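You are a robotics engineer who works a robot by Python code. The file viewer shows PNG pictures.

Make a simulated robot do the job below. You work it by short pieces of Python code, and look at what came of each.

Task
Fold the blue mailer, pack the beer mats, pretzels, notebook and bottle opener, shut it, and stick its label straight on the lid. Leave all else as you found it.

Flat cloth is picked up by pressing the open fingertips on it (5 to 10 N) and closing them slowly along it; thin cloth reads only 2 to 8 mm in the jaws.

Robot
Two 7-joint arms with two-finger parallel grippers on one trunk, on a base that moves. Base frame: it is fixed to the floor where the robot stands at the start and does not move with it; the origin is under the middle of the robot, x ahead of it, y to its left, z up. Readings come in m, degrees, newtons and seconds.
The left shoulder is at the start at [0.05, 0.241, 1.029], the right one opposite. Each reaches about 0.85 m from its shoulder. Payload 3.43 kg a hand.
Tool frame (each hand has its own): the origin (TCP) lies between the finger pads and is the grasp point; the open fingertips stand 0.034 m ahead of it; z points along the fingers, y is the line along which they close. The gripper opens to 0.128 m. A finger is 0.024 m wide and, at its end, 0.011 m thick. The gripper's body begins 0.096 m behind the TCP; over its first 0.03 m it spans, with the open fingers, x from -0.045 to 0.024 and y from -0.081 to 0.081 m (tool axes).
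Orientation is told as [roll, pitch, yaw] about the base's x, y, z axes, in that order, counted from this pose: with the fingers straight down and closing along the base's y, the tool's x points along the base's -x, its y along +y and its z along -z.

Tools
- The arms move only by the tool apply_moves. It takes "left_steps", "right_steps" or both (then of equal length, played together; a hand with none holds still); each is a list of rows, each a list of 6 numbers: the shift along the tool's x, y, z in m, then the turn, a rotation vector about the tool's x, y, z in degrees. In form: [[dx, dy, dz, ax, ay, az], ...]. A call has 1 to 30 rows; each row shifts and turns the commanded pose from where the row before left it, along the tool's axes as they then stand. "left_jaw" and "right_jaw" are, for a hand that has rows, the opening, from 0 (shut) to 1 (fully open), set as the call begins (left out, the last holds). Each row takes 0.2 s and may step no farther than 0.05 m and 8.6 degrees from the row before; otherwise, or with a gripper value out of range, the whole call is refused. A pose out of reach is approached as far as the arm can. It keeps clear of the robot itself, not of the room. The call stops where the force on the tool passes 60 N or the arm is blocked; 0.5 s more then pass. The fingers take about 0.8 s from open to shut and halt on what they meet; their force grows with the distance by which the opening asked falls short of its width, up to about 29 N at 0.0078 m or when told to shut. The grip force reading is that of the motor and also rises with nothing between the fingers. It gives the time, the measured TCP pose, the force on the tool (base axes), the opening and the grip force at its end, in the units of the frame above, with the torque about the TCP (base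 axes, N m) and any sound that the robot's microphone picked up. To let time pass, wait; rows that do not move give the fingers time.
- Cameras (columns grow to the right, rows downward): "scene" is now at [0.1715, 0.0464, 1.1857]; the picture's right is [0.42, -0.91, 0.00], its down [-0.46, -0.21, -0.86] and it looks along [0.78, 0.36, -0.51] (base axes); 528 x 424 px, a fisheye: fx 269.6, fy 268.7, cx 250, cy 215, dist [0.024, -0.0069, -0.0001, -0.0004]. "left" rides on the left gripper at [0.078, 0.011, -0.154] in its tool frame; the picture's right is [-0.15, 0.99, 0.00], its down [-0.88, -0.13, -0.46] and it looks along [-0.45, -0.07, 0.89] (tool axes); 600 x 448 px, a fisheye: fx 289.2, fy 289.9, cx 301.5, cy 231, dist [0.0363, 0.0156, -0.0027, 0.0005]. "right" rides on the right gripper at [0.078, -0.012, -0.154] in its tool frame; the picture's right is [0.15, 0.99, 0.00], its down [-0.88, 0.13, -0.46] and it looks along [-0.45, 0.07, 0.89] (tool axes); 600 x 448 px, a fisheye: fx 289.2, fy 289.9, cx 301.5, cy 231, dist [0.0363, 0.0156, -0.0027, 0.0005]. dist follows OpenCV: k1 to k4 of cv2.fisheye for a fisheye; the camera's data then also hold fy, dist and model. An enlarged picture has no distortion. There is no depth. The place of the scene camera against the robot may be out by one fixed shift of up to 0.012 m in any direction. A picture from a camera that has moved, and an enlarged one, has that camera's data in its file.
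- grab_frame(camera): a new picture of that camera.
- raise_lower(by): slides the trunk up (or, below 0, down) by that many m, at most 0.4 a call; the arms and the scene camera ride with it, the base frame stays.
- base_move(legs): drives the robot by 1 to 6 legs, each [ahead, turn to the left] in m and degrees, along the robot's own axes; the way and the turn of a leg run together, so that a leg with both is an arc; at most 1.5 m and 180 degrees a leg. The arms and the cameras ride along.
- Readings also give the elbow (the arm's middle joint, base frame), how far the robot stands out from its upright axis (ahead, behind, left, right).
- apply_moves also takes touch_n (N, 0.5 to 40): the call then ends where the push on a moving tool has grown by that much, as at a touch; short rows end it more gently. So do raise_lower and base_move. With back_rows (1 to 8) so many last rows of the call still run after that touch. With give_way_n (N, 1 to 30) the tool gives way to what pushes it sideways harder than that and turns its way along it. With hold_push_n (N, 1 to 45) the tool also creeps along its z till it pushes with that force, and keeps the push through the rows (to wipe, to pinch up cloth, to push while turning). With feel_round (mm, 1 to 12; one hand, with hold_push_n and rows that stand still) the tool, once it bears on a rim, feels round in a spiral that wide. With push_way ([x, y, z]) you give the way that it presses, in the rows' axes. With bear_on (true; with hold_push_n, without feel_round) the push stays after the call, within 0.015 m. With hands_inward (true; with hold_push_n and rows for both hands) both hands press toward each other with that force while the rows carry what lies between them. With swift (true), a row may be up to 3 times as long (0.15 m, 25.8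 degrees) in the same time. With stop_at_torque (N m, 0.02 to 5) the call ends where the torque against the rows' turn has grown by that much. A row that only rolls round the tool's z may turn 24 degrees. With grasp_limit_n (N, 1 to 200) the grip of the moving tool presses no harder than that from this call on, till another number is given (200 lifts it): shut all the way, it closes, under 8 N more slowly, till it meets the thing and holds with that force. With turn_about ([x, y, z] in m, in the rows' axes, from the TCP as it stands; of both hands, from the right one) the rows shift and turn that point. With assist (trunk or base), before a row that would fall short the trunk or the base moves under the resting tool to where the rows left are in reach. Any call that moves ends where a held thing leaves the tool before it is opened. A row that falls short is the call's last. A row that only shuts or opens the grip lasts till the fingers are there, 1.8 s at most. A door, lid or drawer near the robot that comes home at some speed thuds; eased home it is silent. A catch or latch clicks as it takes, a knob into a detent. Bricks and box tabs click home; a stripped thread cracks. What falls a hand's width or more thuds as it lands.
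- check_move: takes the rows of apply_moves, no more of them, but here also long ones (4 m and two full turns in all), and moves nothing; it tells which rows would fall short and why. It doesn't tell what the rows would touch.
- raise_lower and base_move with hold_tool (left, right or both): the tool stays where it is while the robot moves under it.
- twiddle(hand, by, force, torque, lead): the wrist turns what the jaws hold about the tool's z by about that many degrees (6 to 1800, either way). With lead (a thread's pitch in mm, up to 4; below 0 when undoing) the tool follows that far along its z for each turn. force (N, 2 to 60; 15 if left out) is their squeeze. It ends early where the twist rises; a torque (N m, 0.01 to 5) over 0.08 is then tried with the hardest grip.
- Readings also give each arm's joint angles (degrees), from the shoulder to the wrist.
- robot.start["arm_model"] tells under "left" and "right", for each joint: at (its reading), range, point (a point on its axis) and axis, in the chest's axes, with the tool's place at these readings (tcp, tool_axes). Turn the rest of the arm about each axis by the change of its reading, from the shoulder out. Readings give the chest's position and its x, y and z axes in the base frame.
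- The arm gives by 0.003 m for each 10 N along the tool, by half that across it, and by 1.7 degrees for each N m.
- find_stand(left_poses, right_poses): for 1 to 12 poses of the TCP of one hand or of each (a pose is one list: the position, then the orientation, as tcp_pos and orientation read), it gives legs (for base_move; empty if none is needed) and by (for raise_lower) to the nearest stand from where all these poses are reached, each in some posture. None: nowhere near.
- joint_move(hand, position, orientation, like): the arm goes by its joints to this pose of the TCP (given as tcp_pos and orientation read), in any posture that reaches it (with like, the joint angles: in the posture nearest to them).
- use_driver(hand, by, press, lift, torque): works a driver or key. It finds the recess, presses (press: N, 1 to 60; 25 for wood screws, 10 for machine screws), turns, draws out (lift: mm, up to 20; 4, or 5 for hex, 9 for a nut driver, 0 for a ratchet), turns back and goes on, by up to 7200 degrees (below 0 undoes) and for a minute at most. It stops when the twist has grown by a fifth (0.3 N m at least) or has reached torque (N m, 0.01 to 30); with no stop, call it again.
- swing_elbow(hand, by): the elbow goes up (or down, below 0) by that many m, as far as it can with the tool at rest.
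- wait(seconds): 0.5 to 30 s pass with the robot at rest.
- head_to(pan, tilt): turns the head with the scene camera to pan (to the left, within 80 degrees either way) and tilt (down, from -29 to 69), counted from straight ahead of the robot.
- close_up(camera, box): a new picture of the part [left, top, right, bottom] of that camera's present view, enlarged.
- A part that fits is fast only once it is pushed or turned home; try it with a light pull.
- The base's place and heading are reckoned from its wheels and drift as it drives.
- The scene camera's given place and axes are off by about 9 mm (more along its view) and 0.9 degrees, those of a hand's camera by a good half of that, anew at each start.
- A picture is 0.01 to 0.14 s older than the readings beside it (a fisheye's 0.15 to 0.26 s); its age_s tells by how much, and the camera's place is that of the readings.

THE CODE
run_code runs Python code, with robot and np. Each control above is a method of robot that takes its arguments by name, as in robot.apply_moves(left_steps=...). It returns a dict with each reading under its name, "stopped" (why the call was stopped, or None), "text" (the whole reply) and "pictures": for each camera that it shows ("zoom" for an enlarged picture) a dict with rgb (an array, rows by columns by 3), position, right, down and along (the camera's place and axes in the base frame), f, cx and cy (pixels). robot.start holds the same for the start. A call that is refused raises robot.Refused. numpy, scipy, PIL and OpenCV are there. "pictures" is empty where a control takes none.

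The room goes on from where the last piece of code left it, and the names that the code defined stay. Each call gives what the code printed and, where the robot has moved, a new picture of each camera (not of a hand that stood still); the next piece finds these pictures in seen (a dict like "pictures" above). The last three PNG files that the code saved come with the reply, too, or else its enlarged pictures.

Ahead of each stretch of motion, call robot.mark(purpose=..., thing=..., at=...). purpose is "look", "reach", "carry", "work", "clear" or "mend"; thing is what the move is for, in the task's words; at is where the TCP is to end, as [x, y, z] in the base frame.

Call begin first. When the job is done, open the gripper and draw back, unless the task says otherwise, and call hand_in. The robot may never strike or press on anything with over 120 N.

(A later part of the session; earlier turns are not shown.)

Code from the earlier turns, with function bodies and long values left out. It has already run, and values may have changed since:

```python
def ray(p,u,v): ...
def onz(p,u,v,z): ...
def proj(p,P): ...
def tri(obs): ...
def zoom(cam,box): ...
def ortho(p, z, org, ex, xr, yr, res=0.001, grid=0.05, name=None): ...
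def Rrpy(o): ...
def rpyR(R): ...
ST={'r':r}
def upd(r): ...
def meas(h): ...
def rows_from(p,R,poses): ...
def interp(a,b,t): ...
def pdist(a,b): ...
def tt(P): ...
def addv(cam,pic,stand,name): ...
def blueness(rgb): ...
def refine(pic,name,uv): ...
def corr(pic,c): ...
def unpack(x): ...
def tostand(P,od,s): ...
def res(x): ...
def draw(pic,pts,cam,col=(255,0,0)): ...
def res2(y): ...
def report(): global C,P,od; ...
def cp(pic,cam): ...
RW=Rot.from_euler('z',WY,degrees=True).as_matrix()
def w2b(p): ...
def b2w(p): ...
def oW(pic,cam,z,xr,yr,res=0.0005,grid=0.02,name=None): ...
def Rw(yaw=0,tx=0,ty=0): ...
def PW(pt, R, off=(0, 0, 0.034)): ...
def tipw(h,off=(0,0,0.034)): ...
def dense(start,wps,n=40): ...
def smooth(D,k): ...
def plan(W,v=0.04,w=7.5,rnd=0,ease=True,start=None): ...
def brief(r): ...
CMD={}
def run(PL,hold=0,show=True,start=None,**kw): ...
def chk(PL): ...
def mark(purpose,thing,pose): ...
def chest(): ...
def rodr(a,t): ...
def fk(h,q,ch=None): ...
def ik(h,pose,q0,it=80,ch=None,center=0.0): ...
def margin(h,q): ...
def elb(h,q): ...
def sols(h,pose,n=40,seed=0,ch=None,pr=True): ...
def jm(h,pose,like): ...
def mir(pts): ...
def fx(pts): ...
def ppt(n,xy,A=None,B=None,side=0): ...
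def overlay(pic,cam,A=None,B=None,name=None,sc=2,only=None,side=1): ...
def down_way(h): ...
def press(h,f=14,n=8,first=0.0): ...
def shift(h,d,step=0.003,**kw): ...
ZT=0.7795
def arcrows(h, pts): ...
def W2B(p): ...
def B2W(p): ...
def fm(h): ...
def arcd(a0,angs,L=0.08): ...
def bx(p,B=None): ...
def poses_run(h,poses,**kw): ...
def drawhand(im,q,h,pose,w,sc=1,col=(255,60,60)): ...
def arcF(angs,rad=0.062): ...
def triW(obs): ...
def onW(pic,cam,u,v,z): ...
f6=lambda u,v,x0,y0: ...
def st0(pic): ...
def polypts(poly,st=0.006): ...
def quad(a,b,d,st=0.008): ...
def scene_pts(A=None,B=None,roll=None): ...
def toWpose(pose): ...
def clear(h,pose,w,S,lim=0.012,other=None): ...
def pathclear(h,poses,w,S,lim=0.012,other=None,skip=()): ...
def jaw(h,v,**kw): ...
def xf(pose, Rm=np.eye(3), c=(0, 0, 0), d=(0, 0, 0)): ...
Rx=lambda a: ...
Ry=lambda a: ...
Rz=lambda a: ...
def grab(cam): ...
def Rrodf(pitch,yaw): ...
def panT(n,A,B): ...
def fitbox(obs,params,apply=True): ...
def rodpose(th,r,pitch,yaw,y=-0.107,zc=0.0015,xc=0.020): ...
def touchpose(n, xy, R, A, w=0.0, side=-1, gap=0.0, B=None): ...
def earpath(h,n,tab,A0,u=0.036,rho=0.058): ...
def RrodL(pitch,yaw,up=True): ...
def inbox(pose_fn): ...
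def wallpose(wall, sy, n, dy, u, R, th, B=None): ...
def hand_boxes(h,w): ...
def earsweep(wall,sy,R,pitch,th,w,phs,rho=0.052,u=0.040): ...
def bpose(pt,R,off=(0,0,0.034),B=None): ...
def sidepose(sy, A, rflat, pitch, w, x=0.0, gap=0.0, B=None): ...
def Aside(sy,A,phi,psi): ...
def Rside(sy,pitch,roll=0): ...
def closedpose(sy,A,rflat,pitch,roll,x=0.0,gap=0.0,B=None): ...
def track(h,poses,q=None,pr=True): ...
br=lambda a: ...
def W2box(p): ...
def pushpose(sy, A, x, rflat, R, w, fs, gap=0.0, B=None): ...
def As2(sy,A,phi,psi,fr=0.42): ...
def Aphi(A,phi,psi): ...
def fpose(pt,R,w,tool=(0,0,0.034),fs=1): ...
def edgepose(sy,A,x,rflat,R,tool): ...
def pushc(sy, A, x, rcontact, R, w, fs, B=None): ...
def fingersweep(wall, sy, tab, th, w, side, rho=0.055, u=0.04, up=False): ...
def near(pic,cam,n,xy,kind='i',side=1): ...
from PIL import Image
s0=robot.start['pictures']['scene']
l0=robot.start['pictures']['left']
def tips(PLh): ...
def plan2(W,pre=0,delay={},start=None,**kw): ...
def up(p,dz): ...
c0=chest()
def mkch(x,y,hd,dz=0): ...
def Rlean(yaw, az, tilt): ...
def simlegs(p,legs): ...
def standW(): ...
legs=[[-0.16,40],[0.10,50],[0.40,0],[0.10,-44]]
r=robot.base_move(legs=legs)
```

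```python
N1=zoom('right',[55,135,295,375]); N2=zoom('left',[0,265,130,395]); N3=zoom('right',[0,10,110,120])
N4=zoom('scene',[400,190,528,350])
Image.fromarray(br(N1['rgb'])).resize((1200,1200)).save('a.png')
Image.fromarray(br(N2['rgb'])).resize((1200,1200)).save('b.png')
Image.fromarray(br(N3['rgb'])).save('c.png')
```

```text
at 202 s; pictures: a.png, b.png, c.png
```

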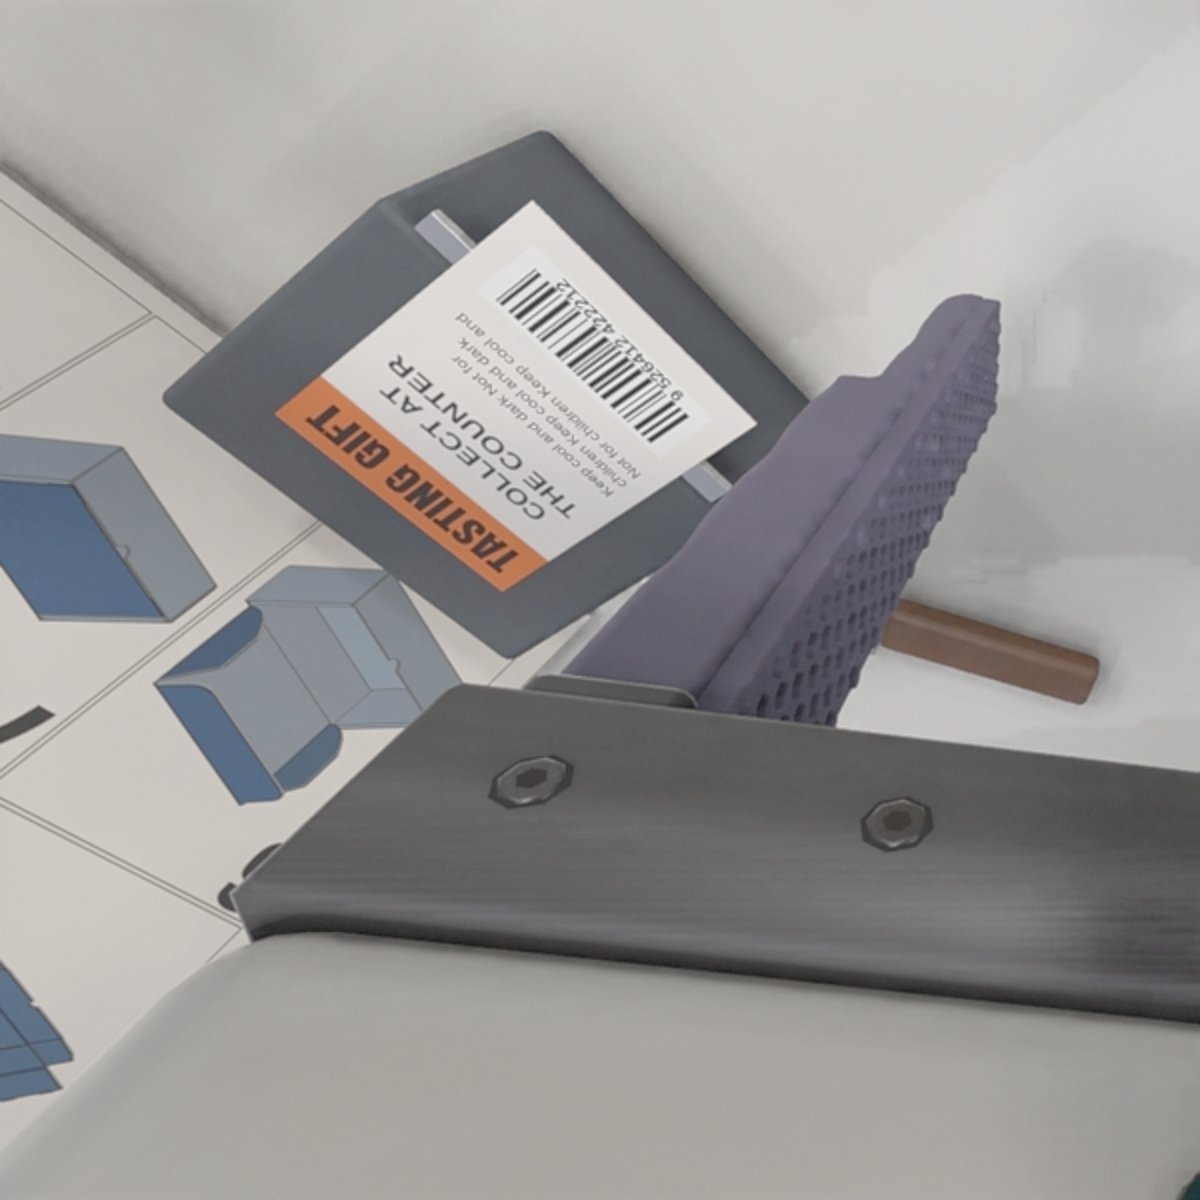

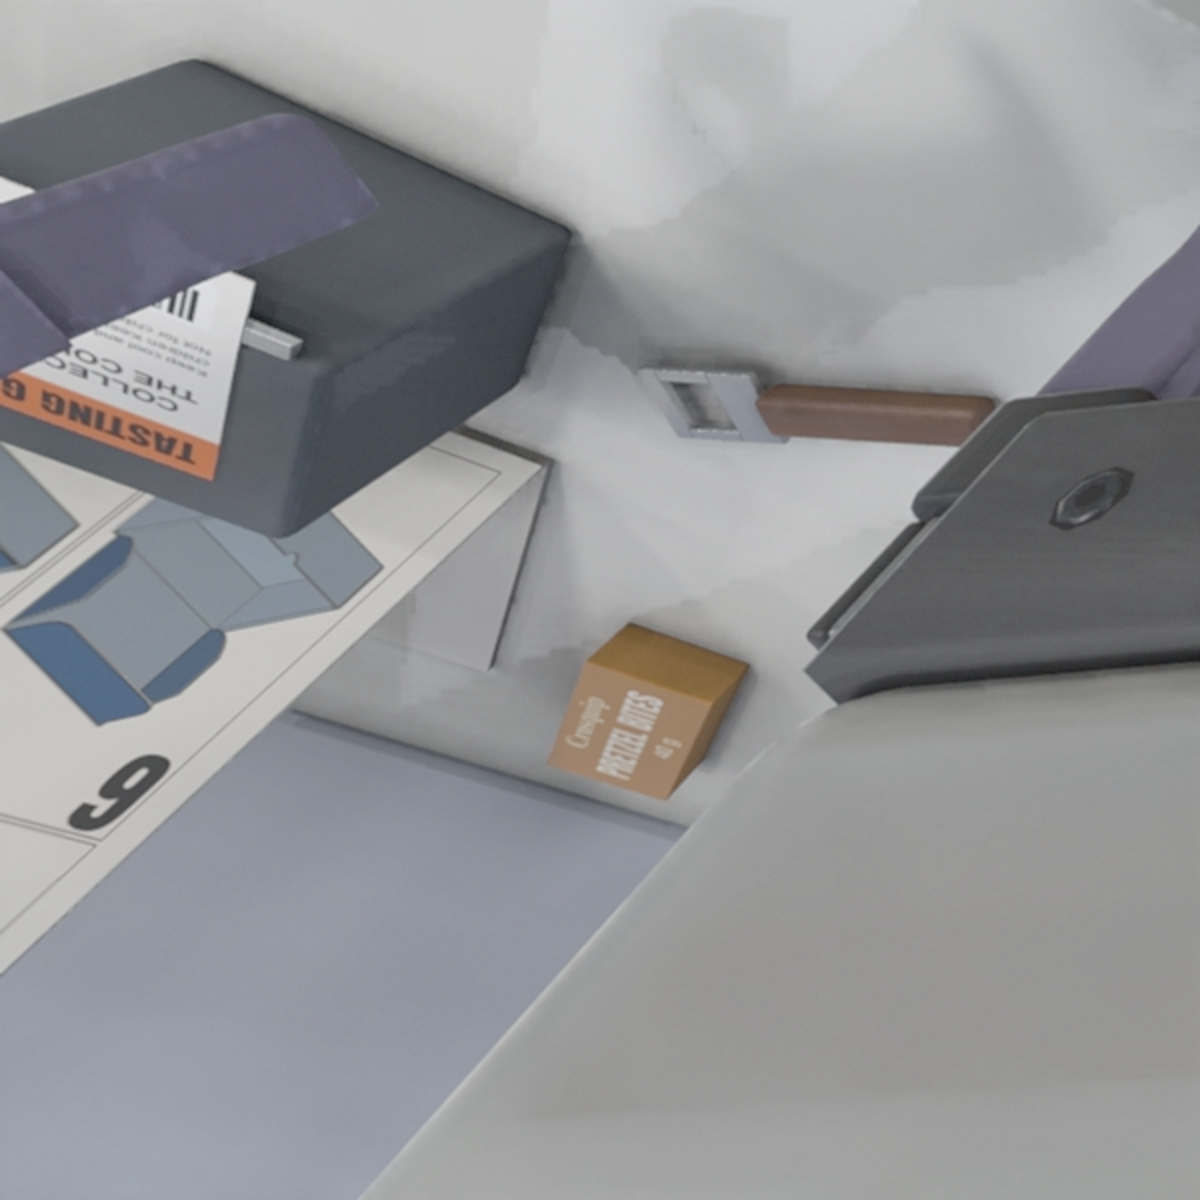

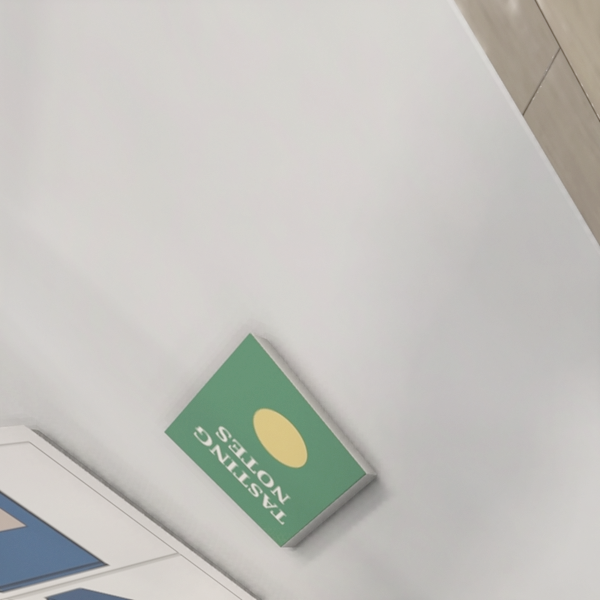

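```python
np.set_printoptions(precision=4,suppress=True)
print('note',[onW(N3,'right',u,v,0.009) for u,v in [(250,333),(367,474),(281,547),(164,432)]])
print('label NL',triW([(N1,'right',757/2,424/2),(N2,'left',256/2,280/2)]))
print('label FL',triW([(N1,'right',503/2,592/2),(N2,'left',212/2,480/2)]))
print('disp top FL',triW([(N1,'right',507/2,655/2),(N2,'left',283/2,536/2)]))
print('disp bottom NR',triW([(N1,'right',545/2,130/2),(N2,'left',200/2,60/2)]))
print('disp NL bottom',onW(N2,'left',571/2,233/2,0))
print('card corner',onW(N2,'left',553/2,461/2,0),onW(N2,'left',492/2,669/2,0))
print('pretz bottom',[onW(N2,'left',u/2,v/2,0) for u,v in [(630,623),(750,664),(707,757)]])
for z in (0.025,0.03,0.035): print('pretz top',z,[onW(N2,'left',u/2,v/2,z) for u,v in [(586,661),(712,703),(666,799),(547,764)]])
print('opener head',[onW(N2,'left',u/2,v/2,0.004) for u,v in [(640,370),(752,374),(789,442),(679,436)]])
print('handle',[onW(N2,'left',u/2,v/2,0.012) for u,v in [(758,402),(775,434),(985,412),(960,444)]])
print('handle R',[onW(N1,'right',u/2,v/2,0.012) for u,v in [(1095,672),(1083,702),(895,615),(885,645)]],onW(N1,'right',1098/2,657/2,0.0))
Image.fromarray(br(N4['rgb'])).resize((1056,1056)).save('a.png')
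```

```text
note [array([-0.0453,  0.3538,  0.009 ]), array([-0.0326,  0.4261,  0.009 ]), array([0.0691, 0.4075, 0.009 ]), array([0.0567, 0.3354, 0.009 ])]
label NL (array([-0.0448,  0.661 ,  0.0705]), np.float64(0.6))
label FL (array([0.07  , 0.6559, 0.0721]), np.float64(0.5))
disp top FL (array([0.098 , 0.6737, 0.0686]), np.float64(0.1))
disp bottom NR (array([-0.0127,  0.5618, -0.0048]), np.float64(1.4))
disp NL bottom [-0.012   0.6817  0.    ]
card corner [0.1354 0.6961 0.    ] [0.3248 0.6959 0.    ]
pretz bottom [array([0.2413, 0.7433, 0.    ]), array([0.2413, 0.7963, 0.    ]), array([0.3442, 0.7966, 0.    ])]
pretz top 0.025 [array([0.2252, 0.7464, 0.025 ]), array([0.2256, 0.7987, 0.025 ]), array([0.3306, 0.7978, 0.025 ]), array([0.3317, 0.7454, 0.025 ])]
pretz top 0.03 [array([0.2126, 0.7493, 0.03  ]), array([0.213 , 0.8007, 0.03  ]), array([0.3162, 0.7998, 0.03  ]), array([0.3172, 0.7483, 0.03  ])]
pretz top 0.035 [array([0.1999, 0.7522, 0.035 ]), array([0.2003, 0.8028, 0.035 ]), array([0.3017, 0.8019, 0.035 ]), array([0.3028, 0.7513, 0.035 ])]
opener head [array([0.0444, 0.7183, 0.004 ]), array([0.0189, 0.7547, 0.004 ]), array([0.0523, 0.776 , 0.004 ]), array([0.077 , 0.7385, 0.004 ])]
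handle [array([0.0205, 0.7643, 0.012 ]), array([0.0361, 0.774 , 0.012 ]), array([-0.0302,  0.8383,  0.012 ]), array([-0.0047,  0.8357,  0.012 ])]
handle R [array([-0.0226,  0.8306,  0.012 ]), array([-0.0075,  0.8411,  0.012 ]), array([0.0242, 0.7614, 0.012 ]), array([0.039 , 0.7705, 0.012 ])] [-0.0206  0.8326  0.    ]
at 202 s; pictures: a.png
```

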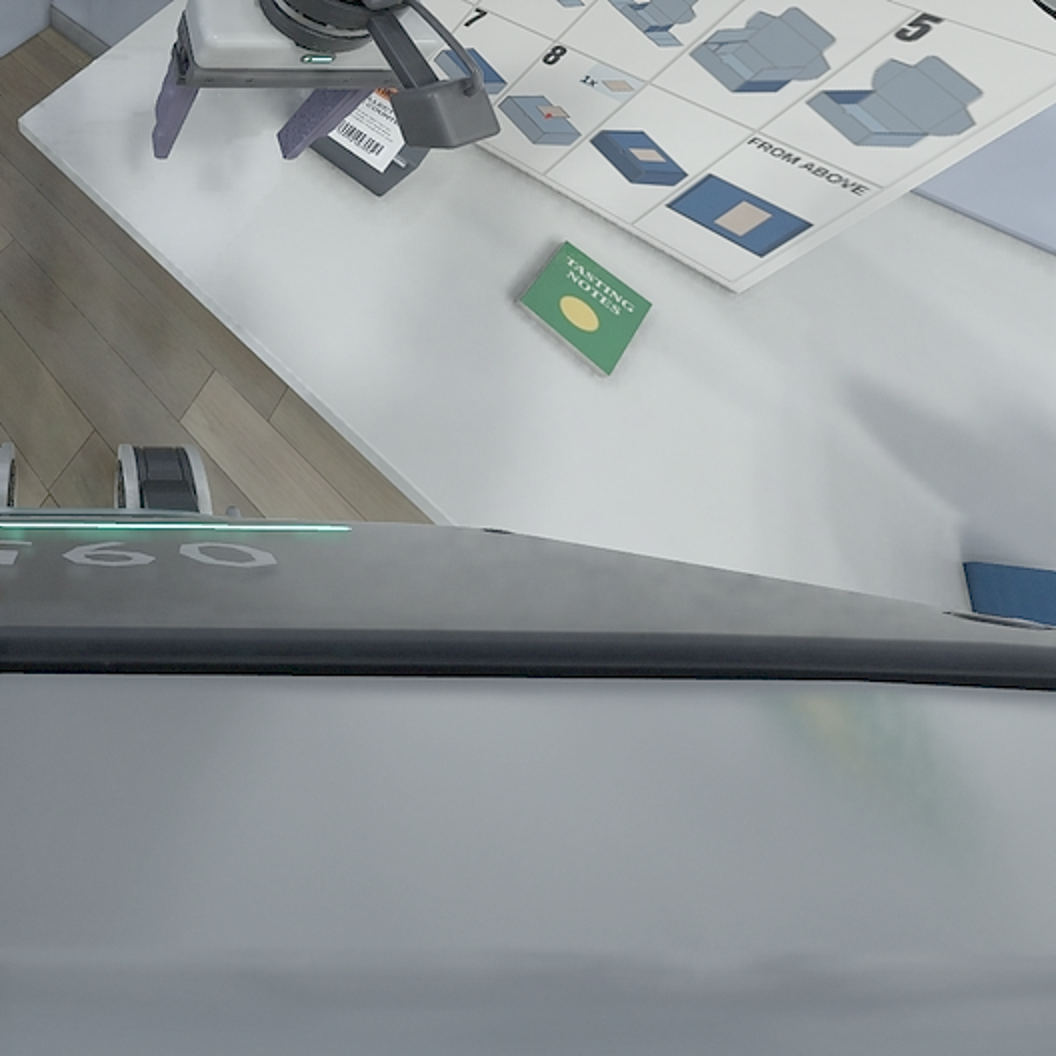

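```python
Ro=Rw(-55)
Wr=[PW((0.016,0.79,0.055),Ro)]
PL=plan({'right':Wr},v=0.035,w=8)
chk(PL); track('right',PL['right'][::3]+PL['right'][-1:]); print(tips(PL['right']))
```

```text
14 rows: every row is in reach
[ 96.  41. -90. 124. -89.  90. -93.] 0.0 [-0.02  0.44  0.4 ]
[ 93.  41. -92. 114. -92.  88. -80.] 0.0001 [-0.02  0.44  0.39]
[ 91.  40. -93. 103. -93.  87. -67.] 0.0001 [-0.02  0.45  0.38]
[ 89.  37. -94.  89. -93.  85. -54.] 0.0001 [-0.03  0.47  0.37]
[ 86.  32. -93.  72. -92.  84. -43.] 0.0001 [-0.03  0.49  0.36]
[ 86.  31. -93.  69. -91.  84. -41.] 0.0 [-0.03  0.5   0.36]
[[-0.179, 0.705, 0.14], [-0.163, 0.711, 0.133], [-0.147, 0.718, 0.126], [-0.132, 0.725, 0.119], [-0.116, 0.732, 0.113], [-0.1, 0.738, 0.106], [-0.085, 0.745, 0.099], [-0.069, 0.752, 0.092], [-0.054, 0.759, 0.085], [-0.038, 0.766, 0.079], [-0.023, 0.773, 0.072], [-0.007, 0.78, 0.065], [0.008, 0.787, 0.058], [0.016, 0.79, 0.055]]
at 202 s; pictures: scene
```

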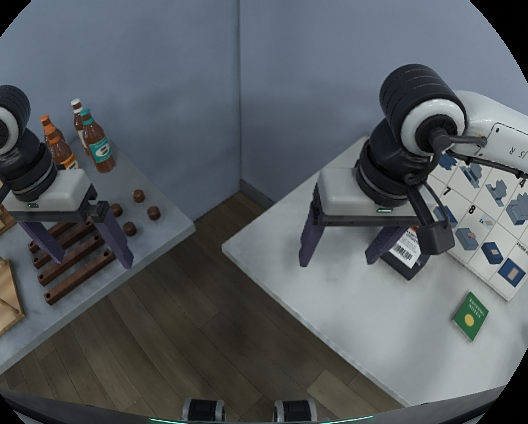

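```python
mark('reach','bottle opener',Wr[-1])
r=run(PL,right_jaw=0.36)
```

```text
t=205.4 stopped=None
 left tip [-0.4763  0.9698  0.1402] z-axis [ 0.  0. -1.] F [-0.5  0.   0.4] w 0.1280 grip 0.1 q [79.6, 65.3, -71.4, 127.7, 92.0, -99.8, 62.4]
 right tip [0.0146 0.7907 0.0549] z-axis [-0. -0. -1.] F [-0.2 -0.5  0.2] w 0.0454 grip 0.0 q [85.7, 30.7, -93.1, 69.4, -91.6, 83.8, -40.8]
  | right joints allow a turn about the tool's z of: [210.0, -130.0]
at 205 s; pictures: scene, right
```

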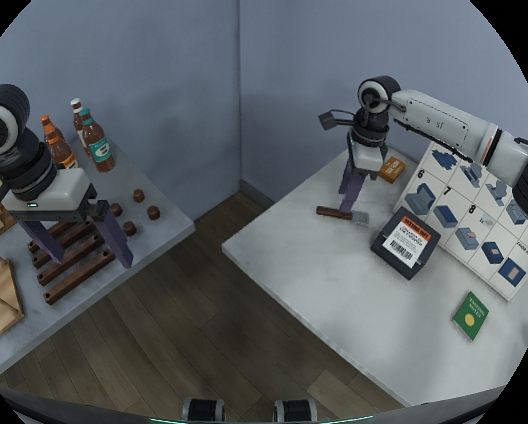

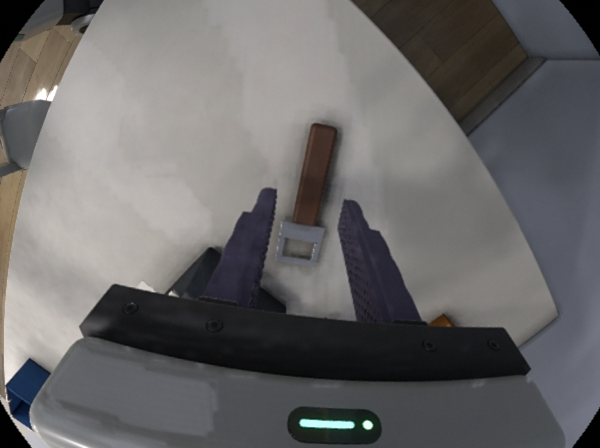

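```python
rt=seen['right']
a=onW(rt,'right',324,124,0.012); b=onW(rt,'right',306,225,0.012); c=onW(rt,'right',297,264,0.004)
print(a,b,c,np.degrees(np.arctan2(*(b-a)[1::-1])))
O1=zoom('scene',[350,135,450,285]); Image.fromarray(br(O1['rgb'])).resize((1056,1056)).save('a.png')
```

```text
[-0.0135  0.8374  0.012 ] [0.0376 0.7644 0.012 ] [0.064  0.7245 0.004 ] -54.99024525912313
at 205 s; pictures: a.png
```

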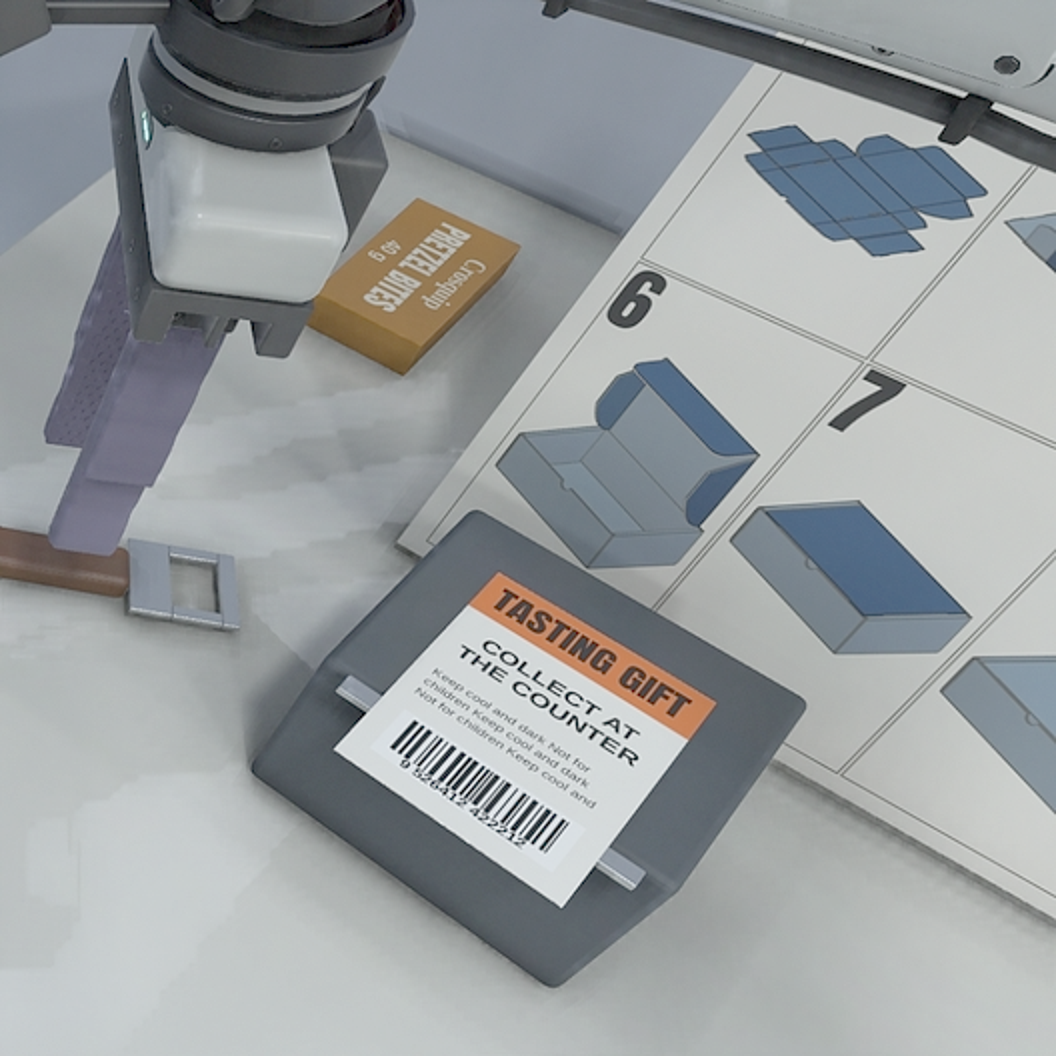

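```python
G=PW((0.024,0.7838,0.003),Ro)
mark('reach','bottle opener',G)
r=run(plan({'right':[G]},v=0.02))
r=run({'right':[G]*3},right_jaw=0.0)
```

```text
t=206.5 stopped=None
 left tip [-0.4772  0.9691  0.1409] z-axis [ 0.  0. -1.] F [-0.4 -0.1 -0.2] w 0.1280 grip 0.0 q [79.5, 65.4, -71.5, 127.7, 91.9, -99.7, 62.4]
 right tip [0.0232 0.7851 0.0129] z-axis [-0.01 -0.   -1.  ] F [-2.9  0.3 18. ] w 0.0462 grip 1.3 q [81.5, 29.9, -93.8, 65.0, -92.6, 79.9, -44.3]
  | right joints allow a turn about the tool's z of: [210.0, -120.0]
t=207.5 stopped=None
 left tip [-0.4779  0.9687  0.1405] z-axis [ 0.  0. -1.] F [0.7 0.7 0.2] w 0.1280 grip 0.1 q [79.5, 65.4, -71.5, 127.7, 91.9, -99.7, 62.4]
 right tip [0.0255 0.7862 0.0126] z-axis [ 0.01  0.02 -1.  ] F [-2.5 -2.7 35.7] w 0.0000 grip 23.0 q [81.4, 30.5, -93.8, 66.2, -93.6, 78.8, -43.2]
  | right joints allow a turn about the tool's z of: [210.0, -130.0]
at 208 s; pictures: scene, right
```

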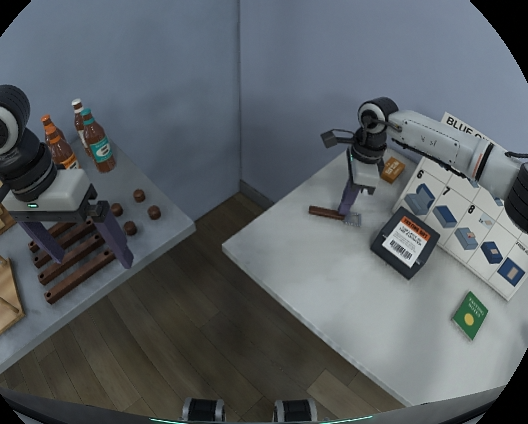

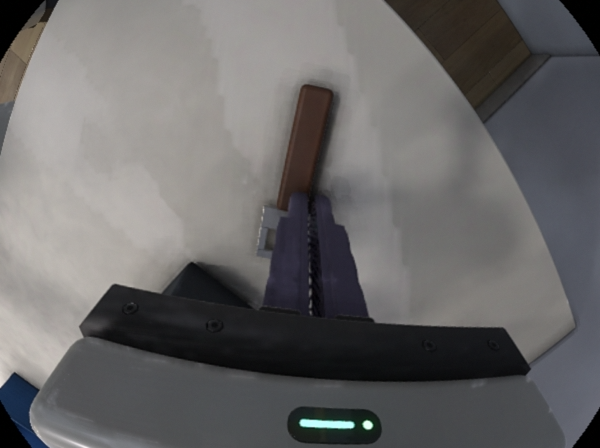

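```python
rt=seen['right']
for z in (0.012,0.02,0.024):
    a=onW(rt,'right',317,86,z); b=onW(rt,'right',292,208,z); print(z,a,b)
O2=zoom('right',[230,70,400,290]); O3=zoom('scene',[300,165,390,255])
Image.fromarray(br(O2['rgb'])).resize((1000,1000)).save('a.png'); Image.fromarray(br(O3['rgb'])).resize((1056,1056)).save('b.png')
print(ST['r']['right_moment'],ST['r']['chest axes'],ST['r']['chest position'])
```

```text
0.012 [-0.0284  0.8496  0.012 ] [0.0167 0.7786 0.012 ]
0.02 [-0.0286  0.8492  0.02  ] [0.0145 0.7811 0.02  ]
0.024 [-0.0287  0.849   0.024 ] [0.0135 0.7824 0.024 ]
[-0.13, 0.37, -0.05] [[0.9048, 0.4258, 0.0035], [-0.4258, 0.9048, -0.0014], [-0.0038, -0.0002, 1.0]] [0.2371, 0.2554, 1.1601]
at 208 s; pictures: a.png, b.png
```

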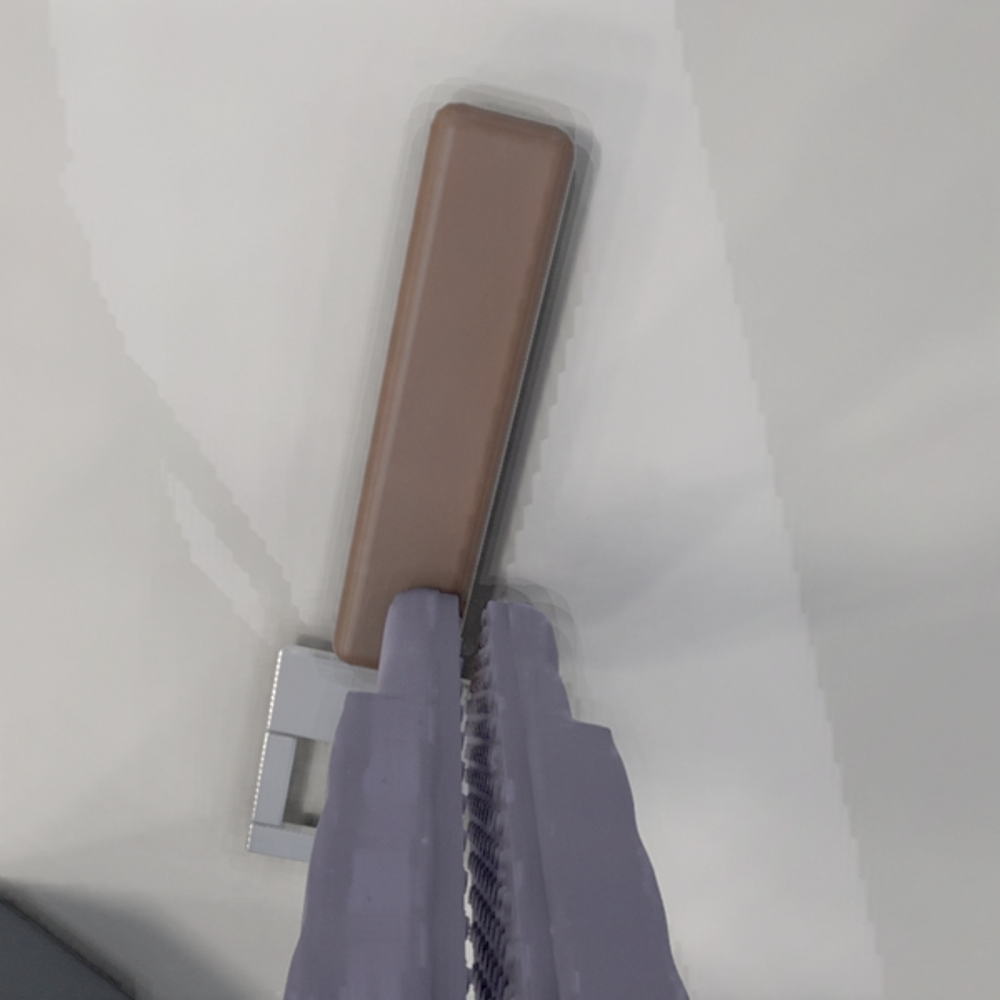

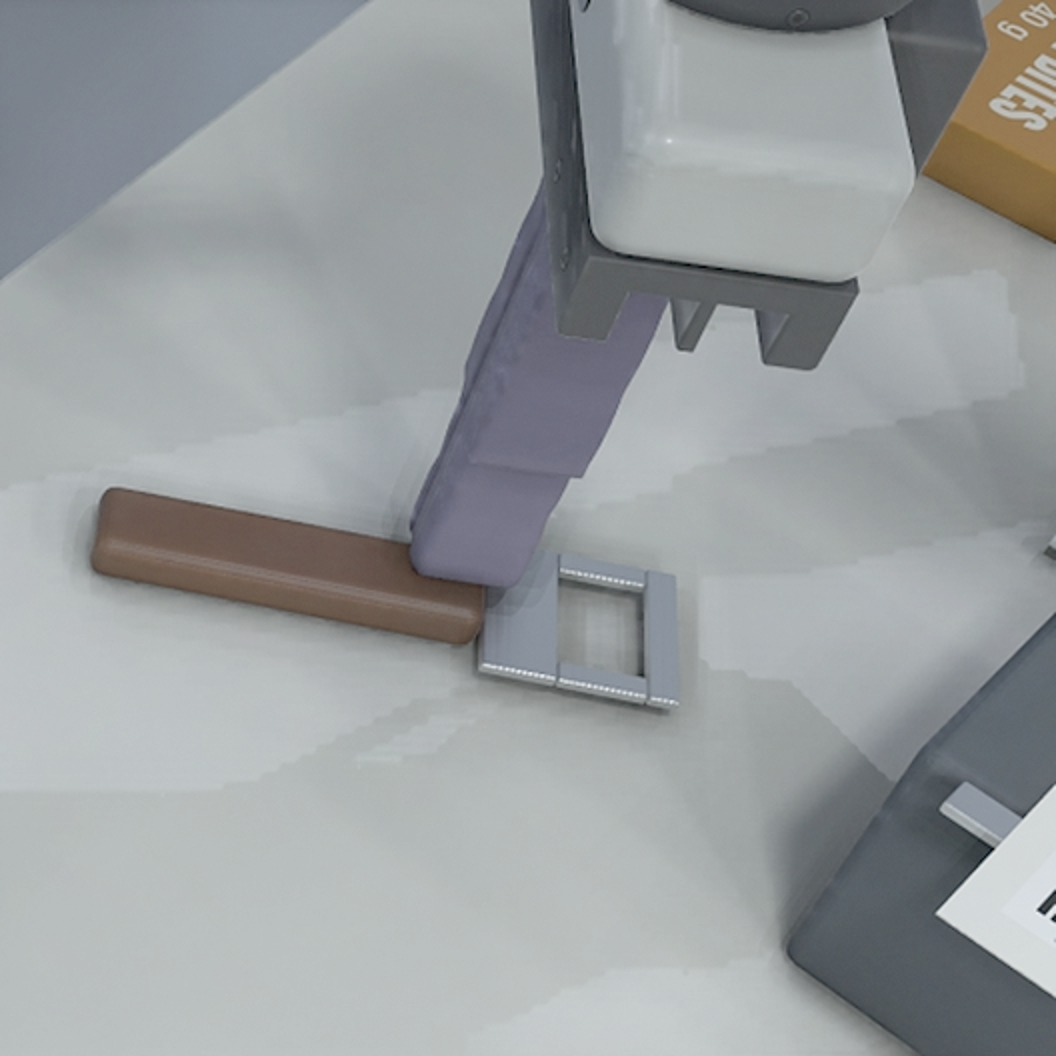

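```python
print([onW(O1,'scene',u/2,v/2,0.006) for u,v in [(128,612),(238,628),(234,557)]])
print([onW(O3,'scene',u/2,v/2,0.006) for u,v in [(480,666),(679,704),(675,574)]])
print(CMD['right'][0]-meas('right')[0])
H=PW((0.008,0.797,0.035),Rw(-57))
mark('mend','bottle opener',H)
r=robot.apply_moves(right_steps=[[0,0,-0.015,0,0,0],[0,0,-0.013,0,0,0]]); upd(r); brief(r)
r=run(plan({'right':[H]},v=0.012),right_jaw=0.42,hold=1)
```

```text
[array([0.0187, 0.7478, 0.006 ]), array([0.0439, 0.7121, 0.006 ]), array([0.0776, 0.7325, 0.006 ])]
[array([0.0051, 0.7623, 0.006 ]), array([0.0283, 0.725 , 0.006 ]), array([0.0625, 0.7458, 0.006 ])]
[-0.0017 -0.0013 -0.0096]
t=208.4 stopped=None
 left tip [-0.4765  0.9699  0.1402] z-axis [ 0.  0. -1.] F [ 0.5 -0.4 -0.6] w 0.1280 grip 0.0 q [79.7, 65.3, -71.4, 127.7, 92.2, -99.9, 62.4]
 right tip [0.0263 0.7823 0.0196] z-axis [ 0.01  0.   -1.  ] F [ 0.4 -0.2 -0.2] w 0.0000 grip 22.5 q [82.5, 31.4, -93.8, 68.2, -93.7, 80.1, -42.2]
  | right joints allow a turn about the tool's z of: [210.0, -130.0]
t=209.5 stopped=None
 left tip [-0.4767  0.9699  0.1397] z-axis [ 0.  0. -1.] F [-0.9  0.3  0.2] w 0.1280 grip 0.1 q [79.6, 65.3, -71.4, 127.7, 92.1, -99.9, 62.4]
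 right tip [0.0071 0.7974 0.0358] z-axis [ 0.01 -0.   -1.  ] F [ 0.  -0.1  0.5] w 0.0536 grip 0.0 q [83.8, 29.4, -93.4, 69.1, -93.1, 82.2, -37.5]
  | right joints allow a turn about the tool's z of: [210.0, -130.0]
at 210 s; pictures: scene, right
```

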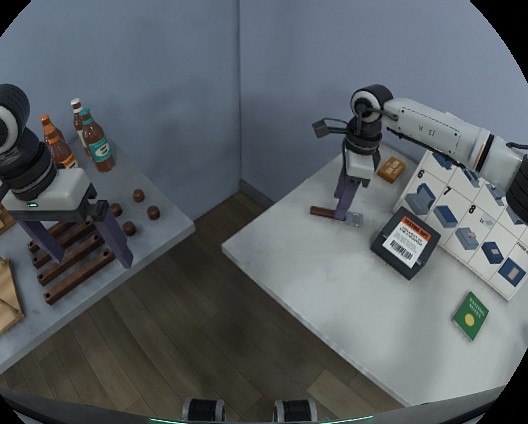

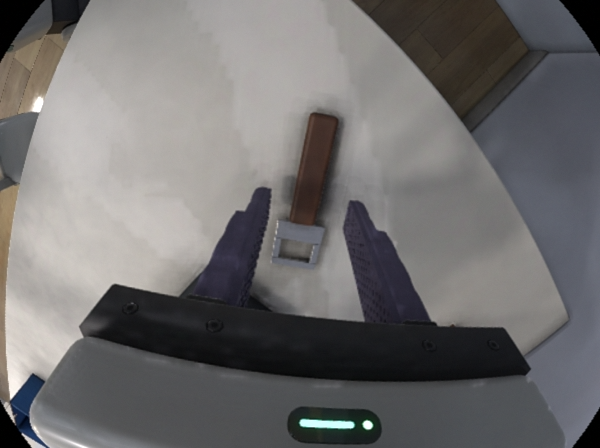

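```python
O4=zoom('right',[230,90,400,290]); O5=zoom('scene',[300,165,390,255])
Image.fromarray(br(O4['rgb'])).resize((1200,1200)).save('a.png'); Image.fromarray(br(O5['rgb'])).resize((1056,1056)).save('b.png')
```

```text
at 210 s; pictures: a.png, b.png
```

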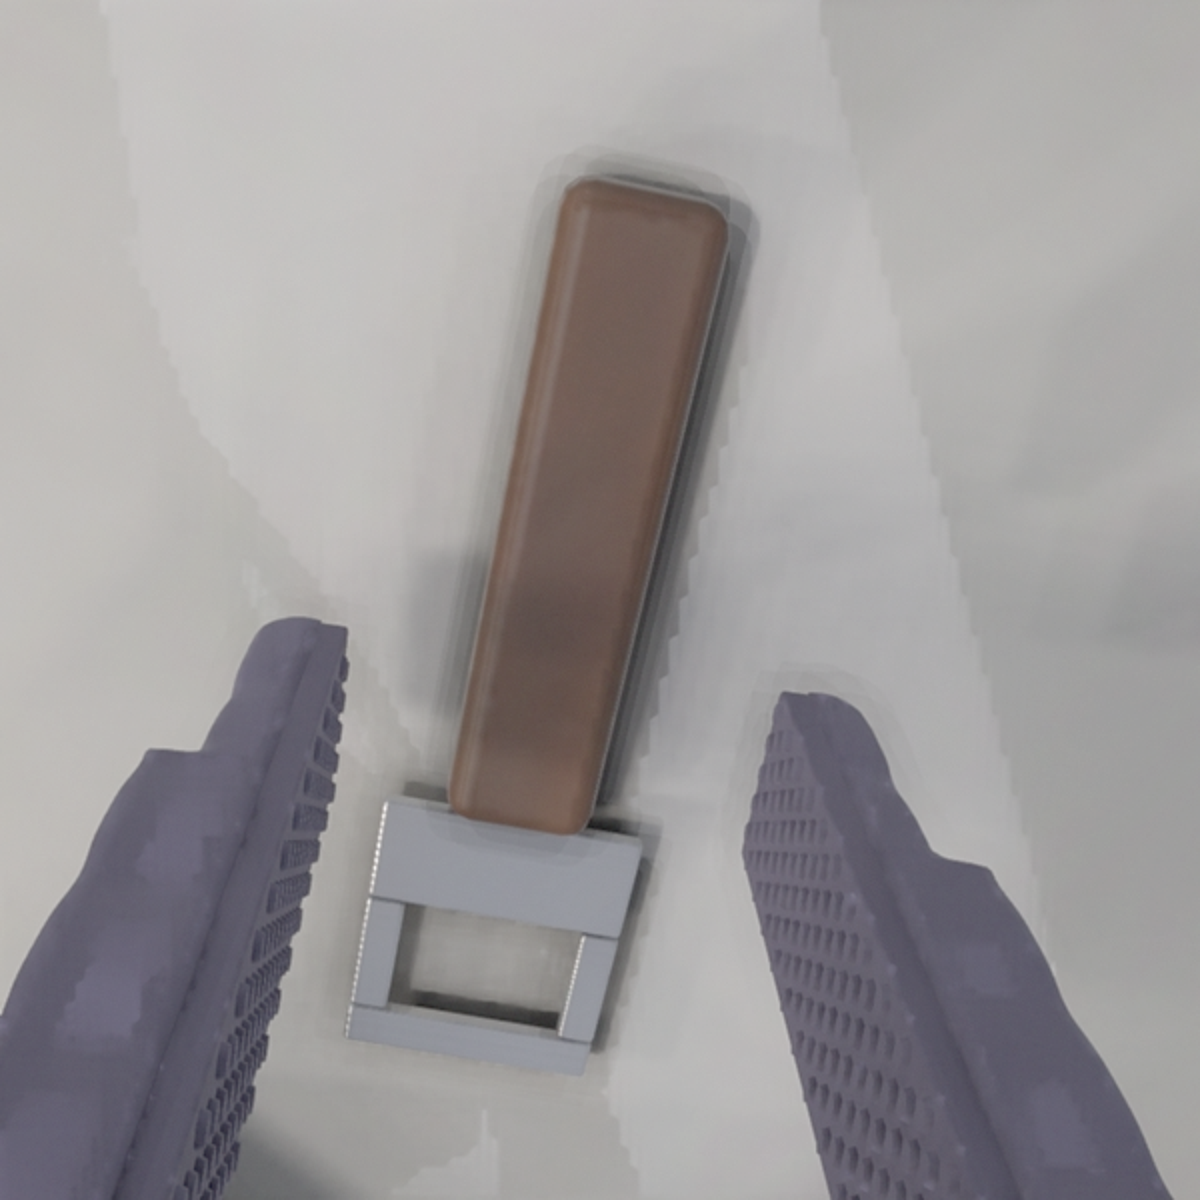

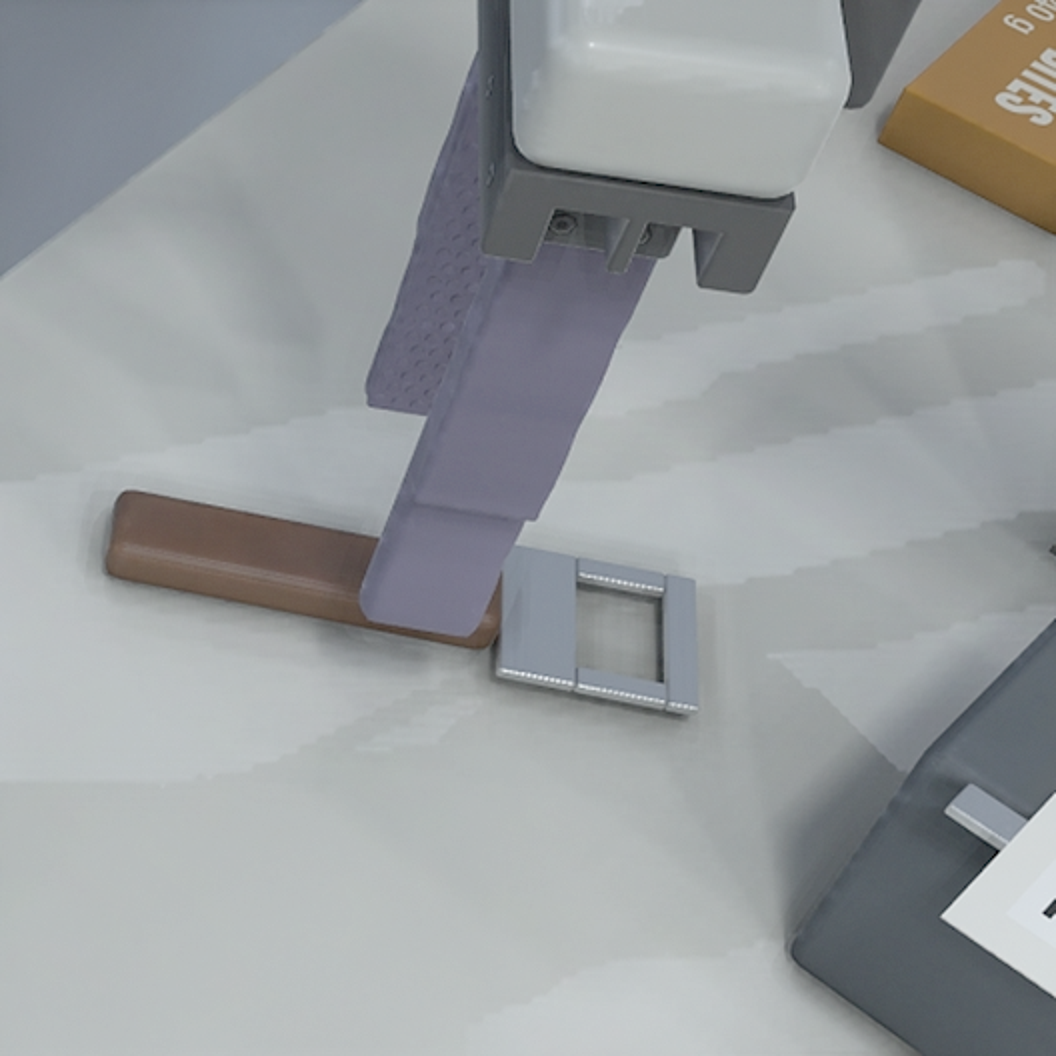

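```python
print(triW([(O4,'right',385/2,800/2),(O5,'scene',498/2,669/2)]))
print(triW([(O4,'right',346/2,1037/2),(O5,'scene',698/2,707/2)]))
print(triW([(O4,'right',584/2,1075/2),(O5,'scene',695/2,579/2)]))
print('tip corner',triW([(O4,'right',782/2,692/2),(O5,'scene',368/2,406/2)]), tipw('right',(0.012,0.0268,0.034)))
a=onW(O4,'right',655/2,200/2,0.013); b=onW(O4,'right',520/2,828/2,0.013); print(a,b,np.degrees(np.arctan2(*(b-a)[1::-1])))
print([onW(O4,'right',u/2,v/2,0.008) for u,v in [(560,215),(728,240)]])
print(meas('right')[0],ZT)
```

```text
(array([0.007 , 0.7608, 0.0038]), np.float64(6.2))
(array([0.0299, 0.7232, 0.0039]), np.float64(5.5))
(array([0.0652, 0.7434, 0.0024]), np.float64(5.1))
tip corner (array([0.0285, 0.8186, 0.0312]), np.float64(6.8)) [0.023  0.822  0.0359]
[-0.0239  0.8509  0.013 ] [0.0211 0.776  0.013 ] -59.03851541810854
[array([-0.031 ,  0.8416,  0.008 ]), array([-0.0131,  0.8536,  0.008 ])]
[0.8406 0.317  0.8493] 0.7795
at 210 s; pictures: none, as the robot has not moved
```

```python
Ro=Rw(-59)
G=PW((0.0065,0.8002,0.003),Ro)
mark('mend','bottle opener',G)
r=run(plan({'right':[G]},v=0.008),right_jaw=0.5,touch_n=4)
```

```text
t=211.4 stopped=None
 left tip [-0.4774  0.969   0.1413] z-axis [ 0.  0. -1.] F [-1.6  0.5 -0.5] w 0.1280 grip 0.1 q [79.6, 65.4, -71.4, 127.7, 92.0, -99.8, 62.4]
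 right tip [0.0064 0.7988 0.0045] z-axis [-0. -0. -1.] F [-0.  -1.6  0.4] w 0.0636 grip 0.0 q [80.7, 27.5, -94.0, 65.5, -94.0, 79.3, -36.6]
  | right joints allow a turn about the tool's z of: [210.0, -130.0]
at 211 s; pictures: scene, right
```

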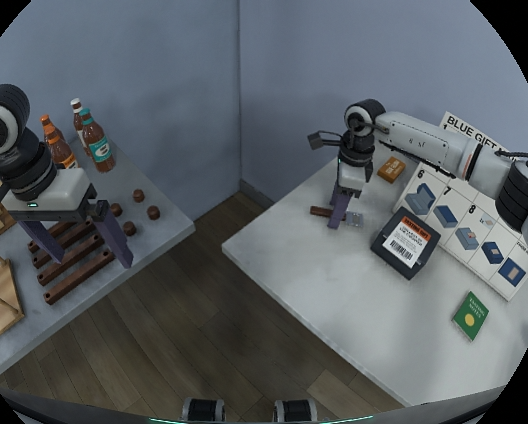

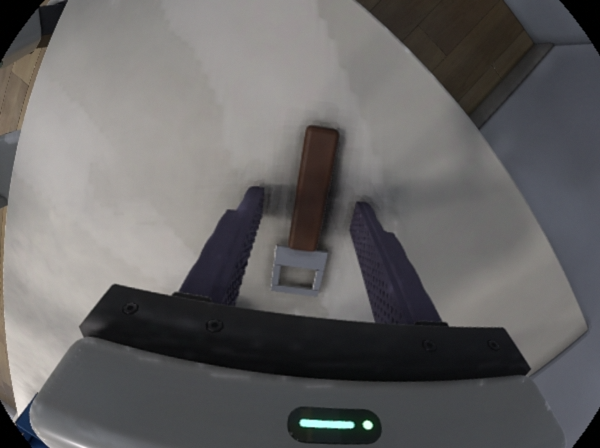

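```python
mark('reach','bottle opener',G)
r=run({'right':[G]*3},right_jaw=0.0)
```

```text
t=212.7 stopped=None
 left tip [-0.4774  0.9689  0.1413] z-axis [ 0.  0. -1.] F [-0.1  0.3 -0.5] w 0.1280 grip 0.2 q [79.6, 65.4, -71.4, 127.7, 92.0, -99.8, 62.4]
 right tip [0.0077 0.8012 0.0016] z-axis [-0. -0. -1.] F [ 1.   0.1 -1.6] w 0.0211 grip 29.3 q [80.5, 27.3, -94.0, 65.2, -94.0, 79.2, -37.2]
  | right joints allow a turn about the tool's z of: [210.0, -130.0]
at 213 s; pictures: scene, right
```

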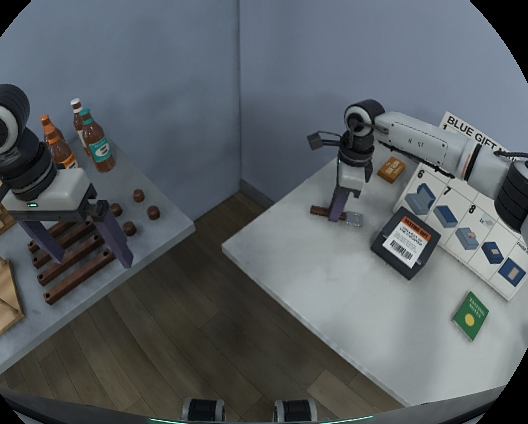

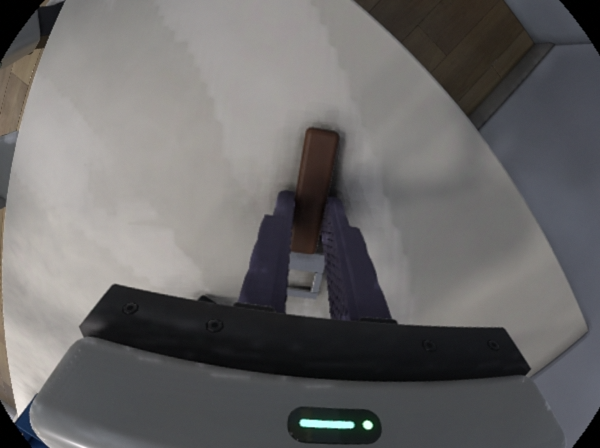

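```python
Wr=[PW((0.0,0.802,0.06),Ro),PW((-0.187,0.70,0.145),Rw(-45))]
PL=plan({'right':Wr},v=0.04,rnd=12); print(tips(PL['right']))
mark('carry','bottle opener',Wr[-1])
r=run(PL)
assert r['right_gripper_width']>0.018
legs=[[0.09,-45]]
print(standW(),simlegs(standW(),legs))
robot.mark(purpose='reach',thing='pretzels',at=[float(v) for v in w2b((0.293,0.77,ZT+0.04))])
r=robot.base_move(legs=legs); upd(r); brief(r); print(standW())
```

```text
[[0.005, 0.801, 0.019], [-0.003, 0.799, 0.052], [-0.029, 0.786, 0.072], [-0.057, 0.771, 0.086], [-0.086, 0.755, 0.099], [-0.115, 0.739, 0.112], [-0.144, 0.724, 0.125], [-0.173, 0.708, 0.138], [-0.187, 0.7, 0.145]]
t=214.8 stopped=None
 left tip [-0.4776  0.969   0.1412] z-axis [-0. -0. -1.] F [-0.5 -0.1  0.2] w 0.1280 grip 0.1 q [79.5, 65.4, -71.5, 127.7, 92.0, -99.8, 62.4]
 right tip [-0.1877  0.6961  0.1469] z-axis [ 0.  0. -1.] F [-0.4 -0.8 -0.3] w 0.0209 grip 28.9 q [94.4, 40.1, -87.5, 122.0, -84.4, 92.7, -7.5]
  | right joints allow a turn about the tool's z of: [180.0, -160.0]
(np.float64(-0.5331081460949925), np.float64(0.5328911266287238), 45.28) [(np.float64(-0.452), np.float64(0.567), 0.3)]
t=217.3 stopped=None
 left tip [-0.1082  0.8385  0.1412] z-axis [ 0.  0. -1.] F [ 0.8 -0.1 -0.5] w 0.1280 grip 0.1 q [79.5, 65.4, -71.5, 127.7, 91.9, -99.8, 62.4]
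 right tip [-0.0915  0.4416  0.1464] z-axis [ 0.  0. -1.] F [-0.6 -0.1 -0.2] w 0.0209 grip 28.3 q [94.3, 40.1, -87.5, 121.9, -84.5, 92.7, -7.6]
(np.float64(-0.4543995922399483), np.float64(0.5662941736461384), 0.879999999999999)
at 217 s; pictures: scene, right, left
```

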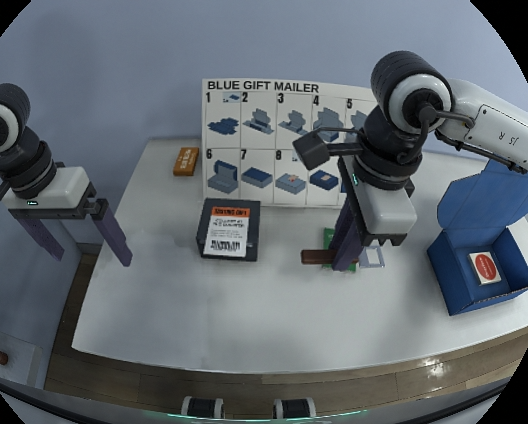

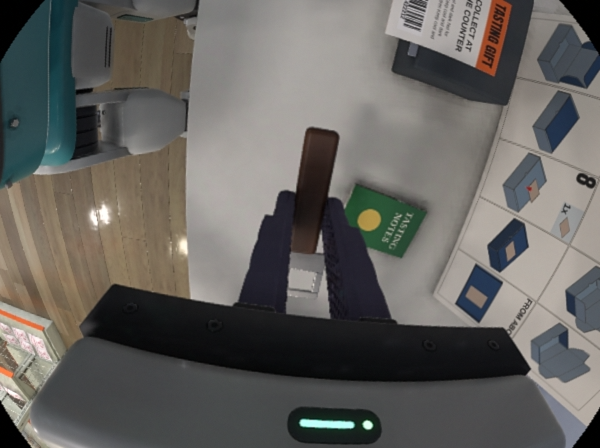

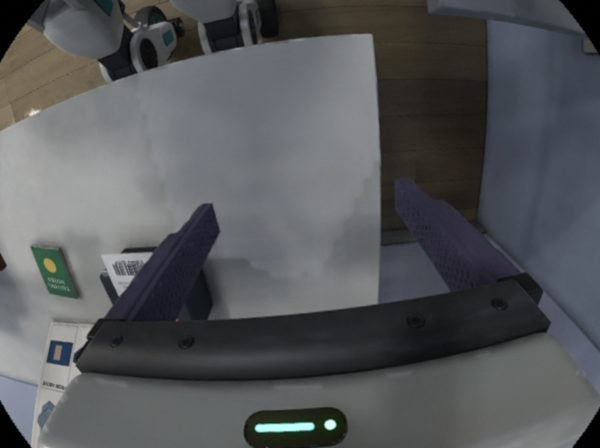

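```python
Q1=zoom('scene',[150,70,280,270]); Q2=zoom('right',[445,255,515,335]); Q3=zoom('right',[375,0,545,130])
Image.fromarray(br(Q1['rgb'])).resize((1056,1056)).save('a.png'); Image.fromarray(br(Q2['rgb'])).resize((1200,1200)).save('b.png'); Image.fromarray(br(Q3['rgb'])).resize((1200,1200)).save('c.png')
```

```text
at 217 s; pictures: a.png, b.png, c.png
```

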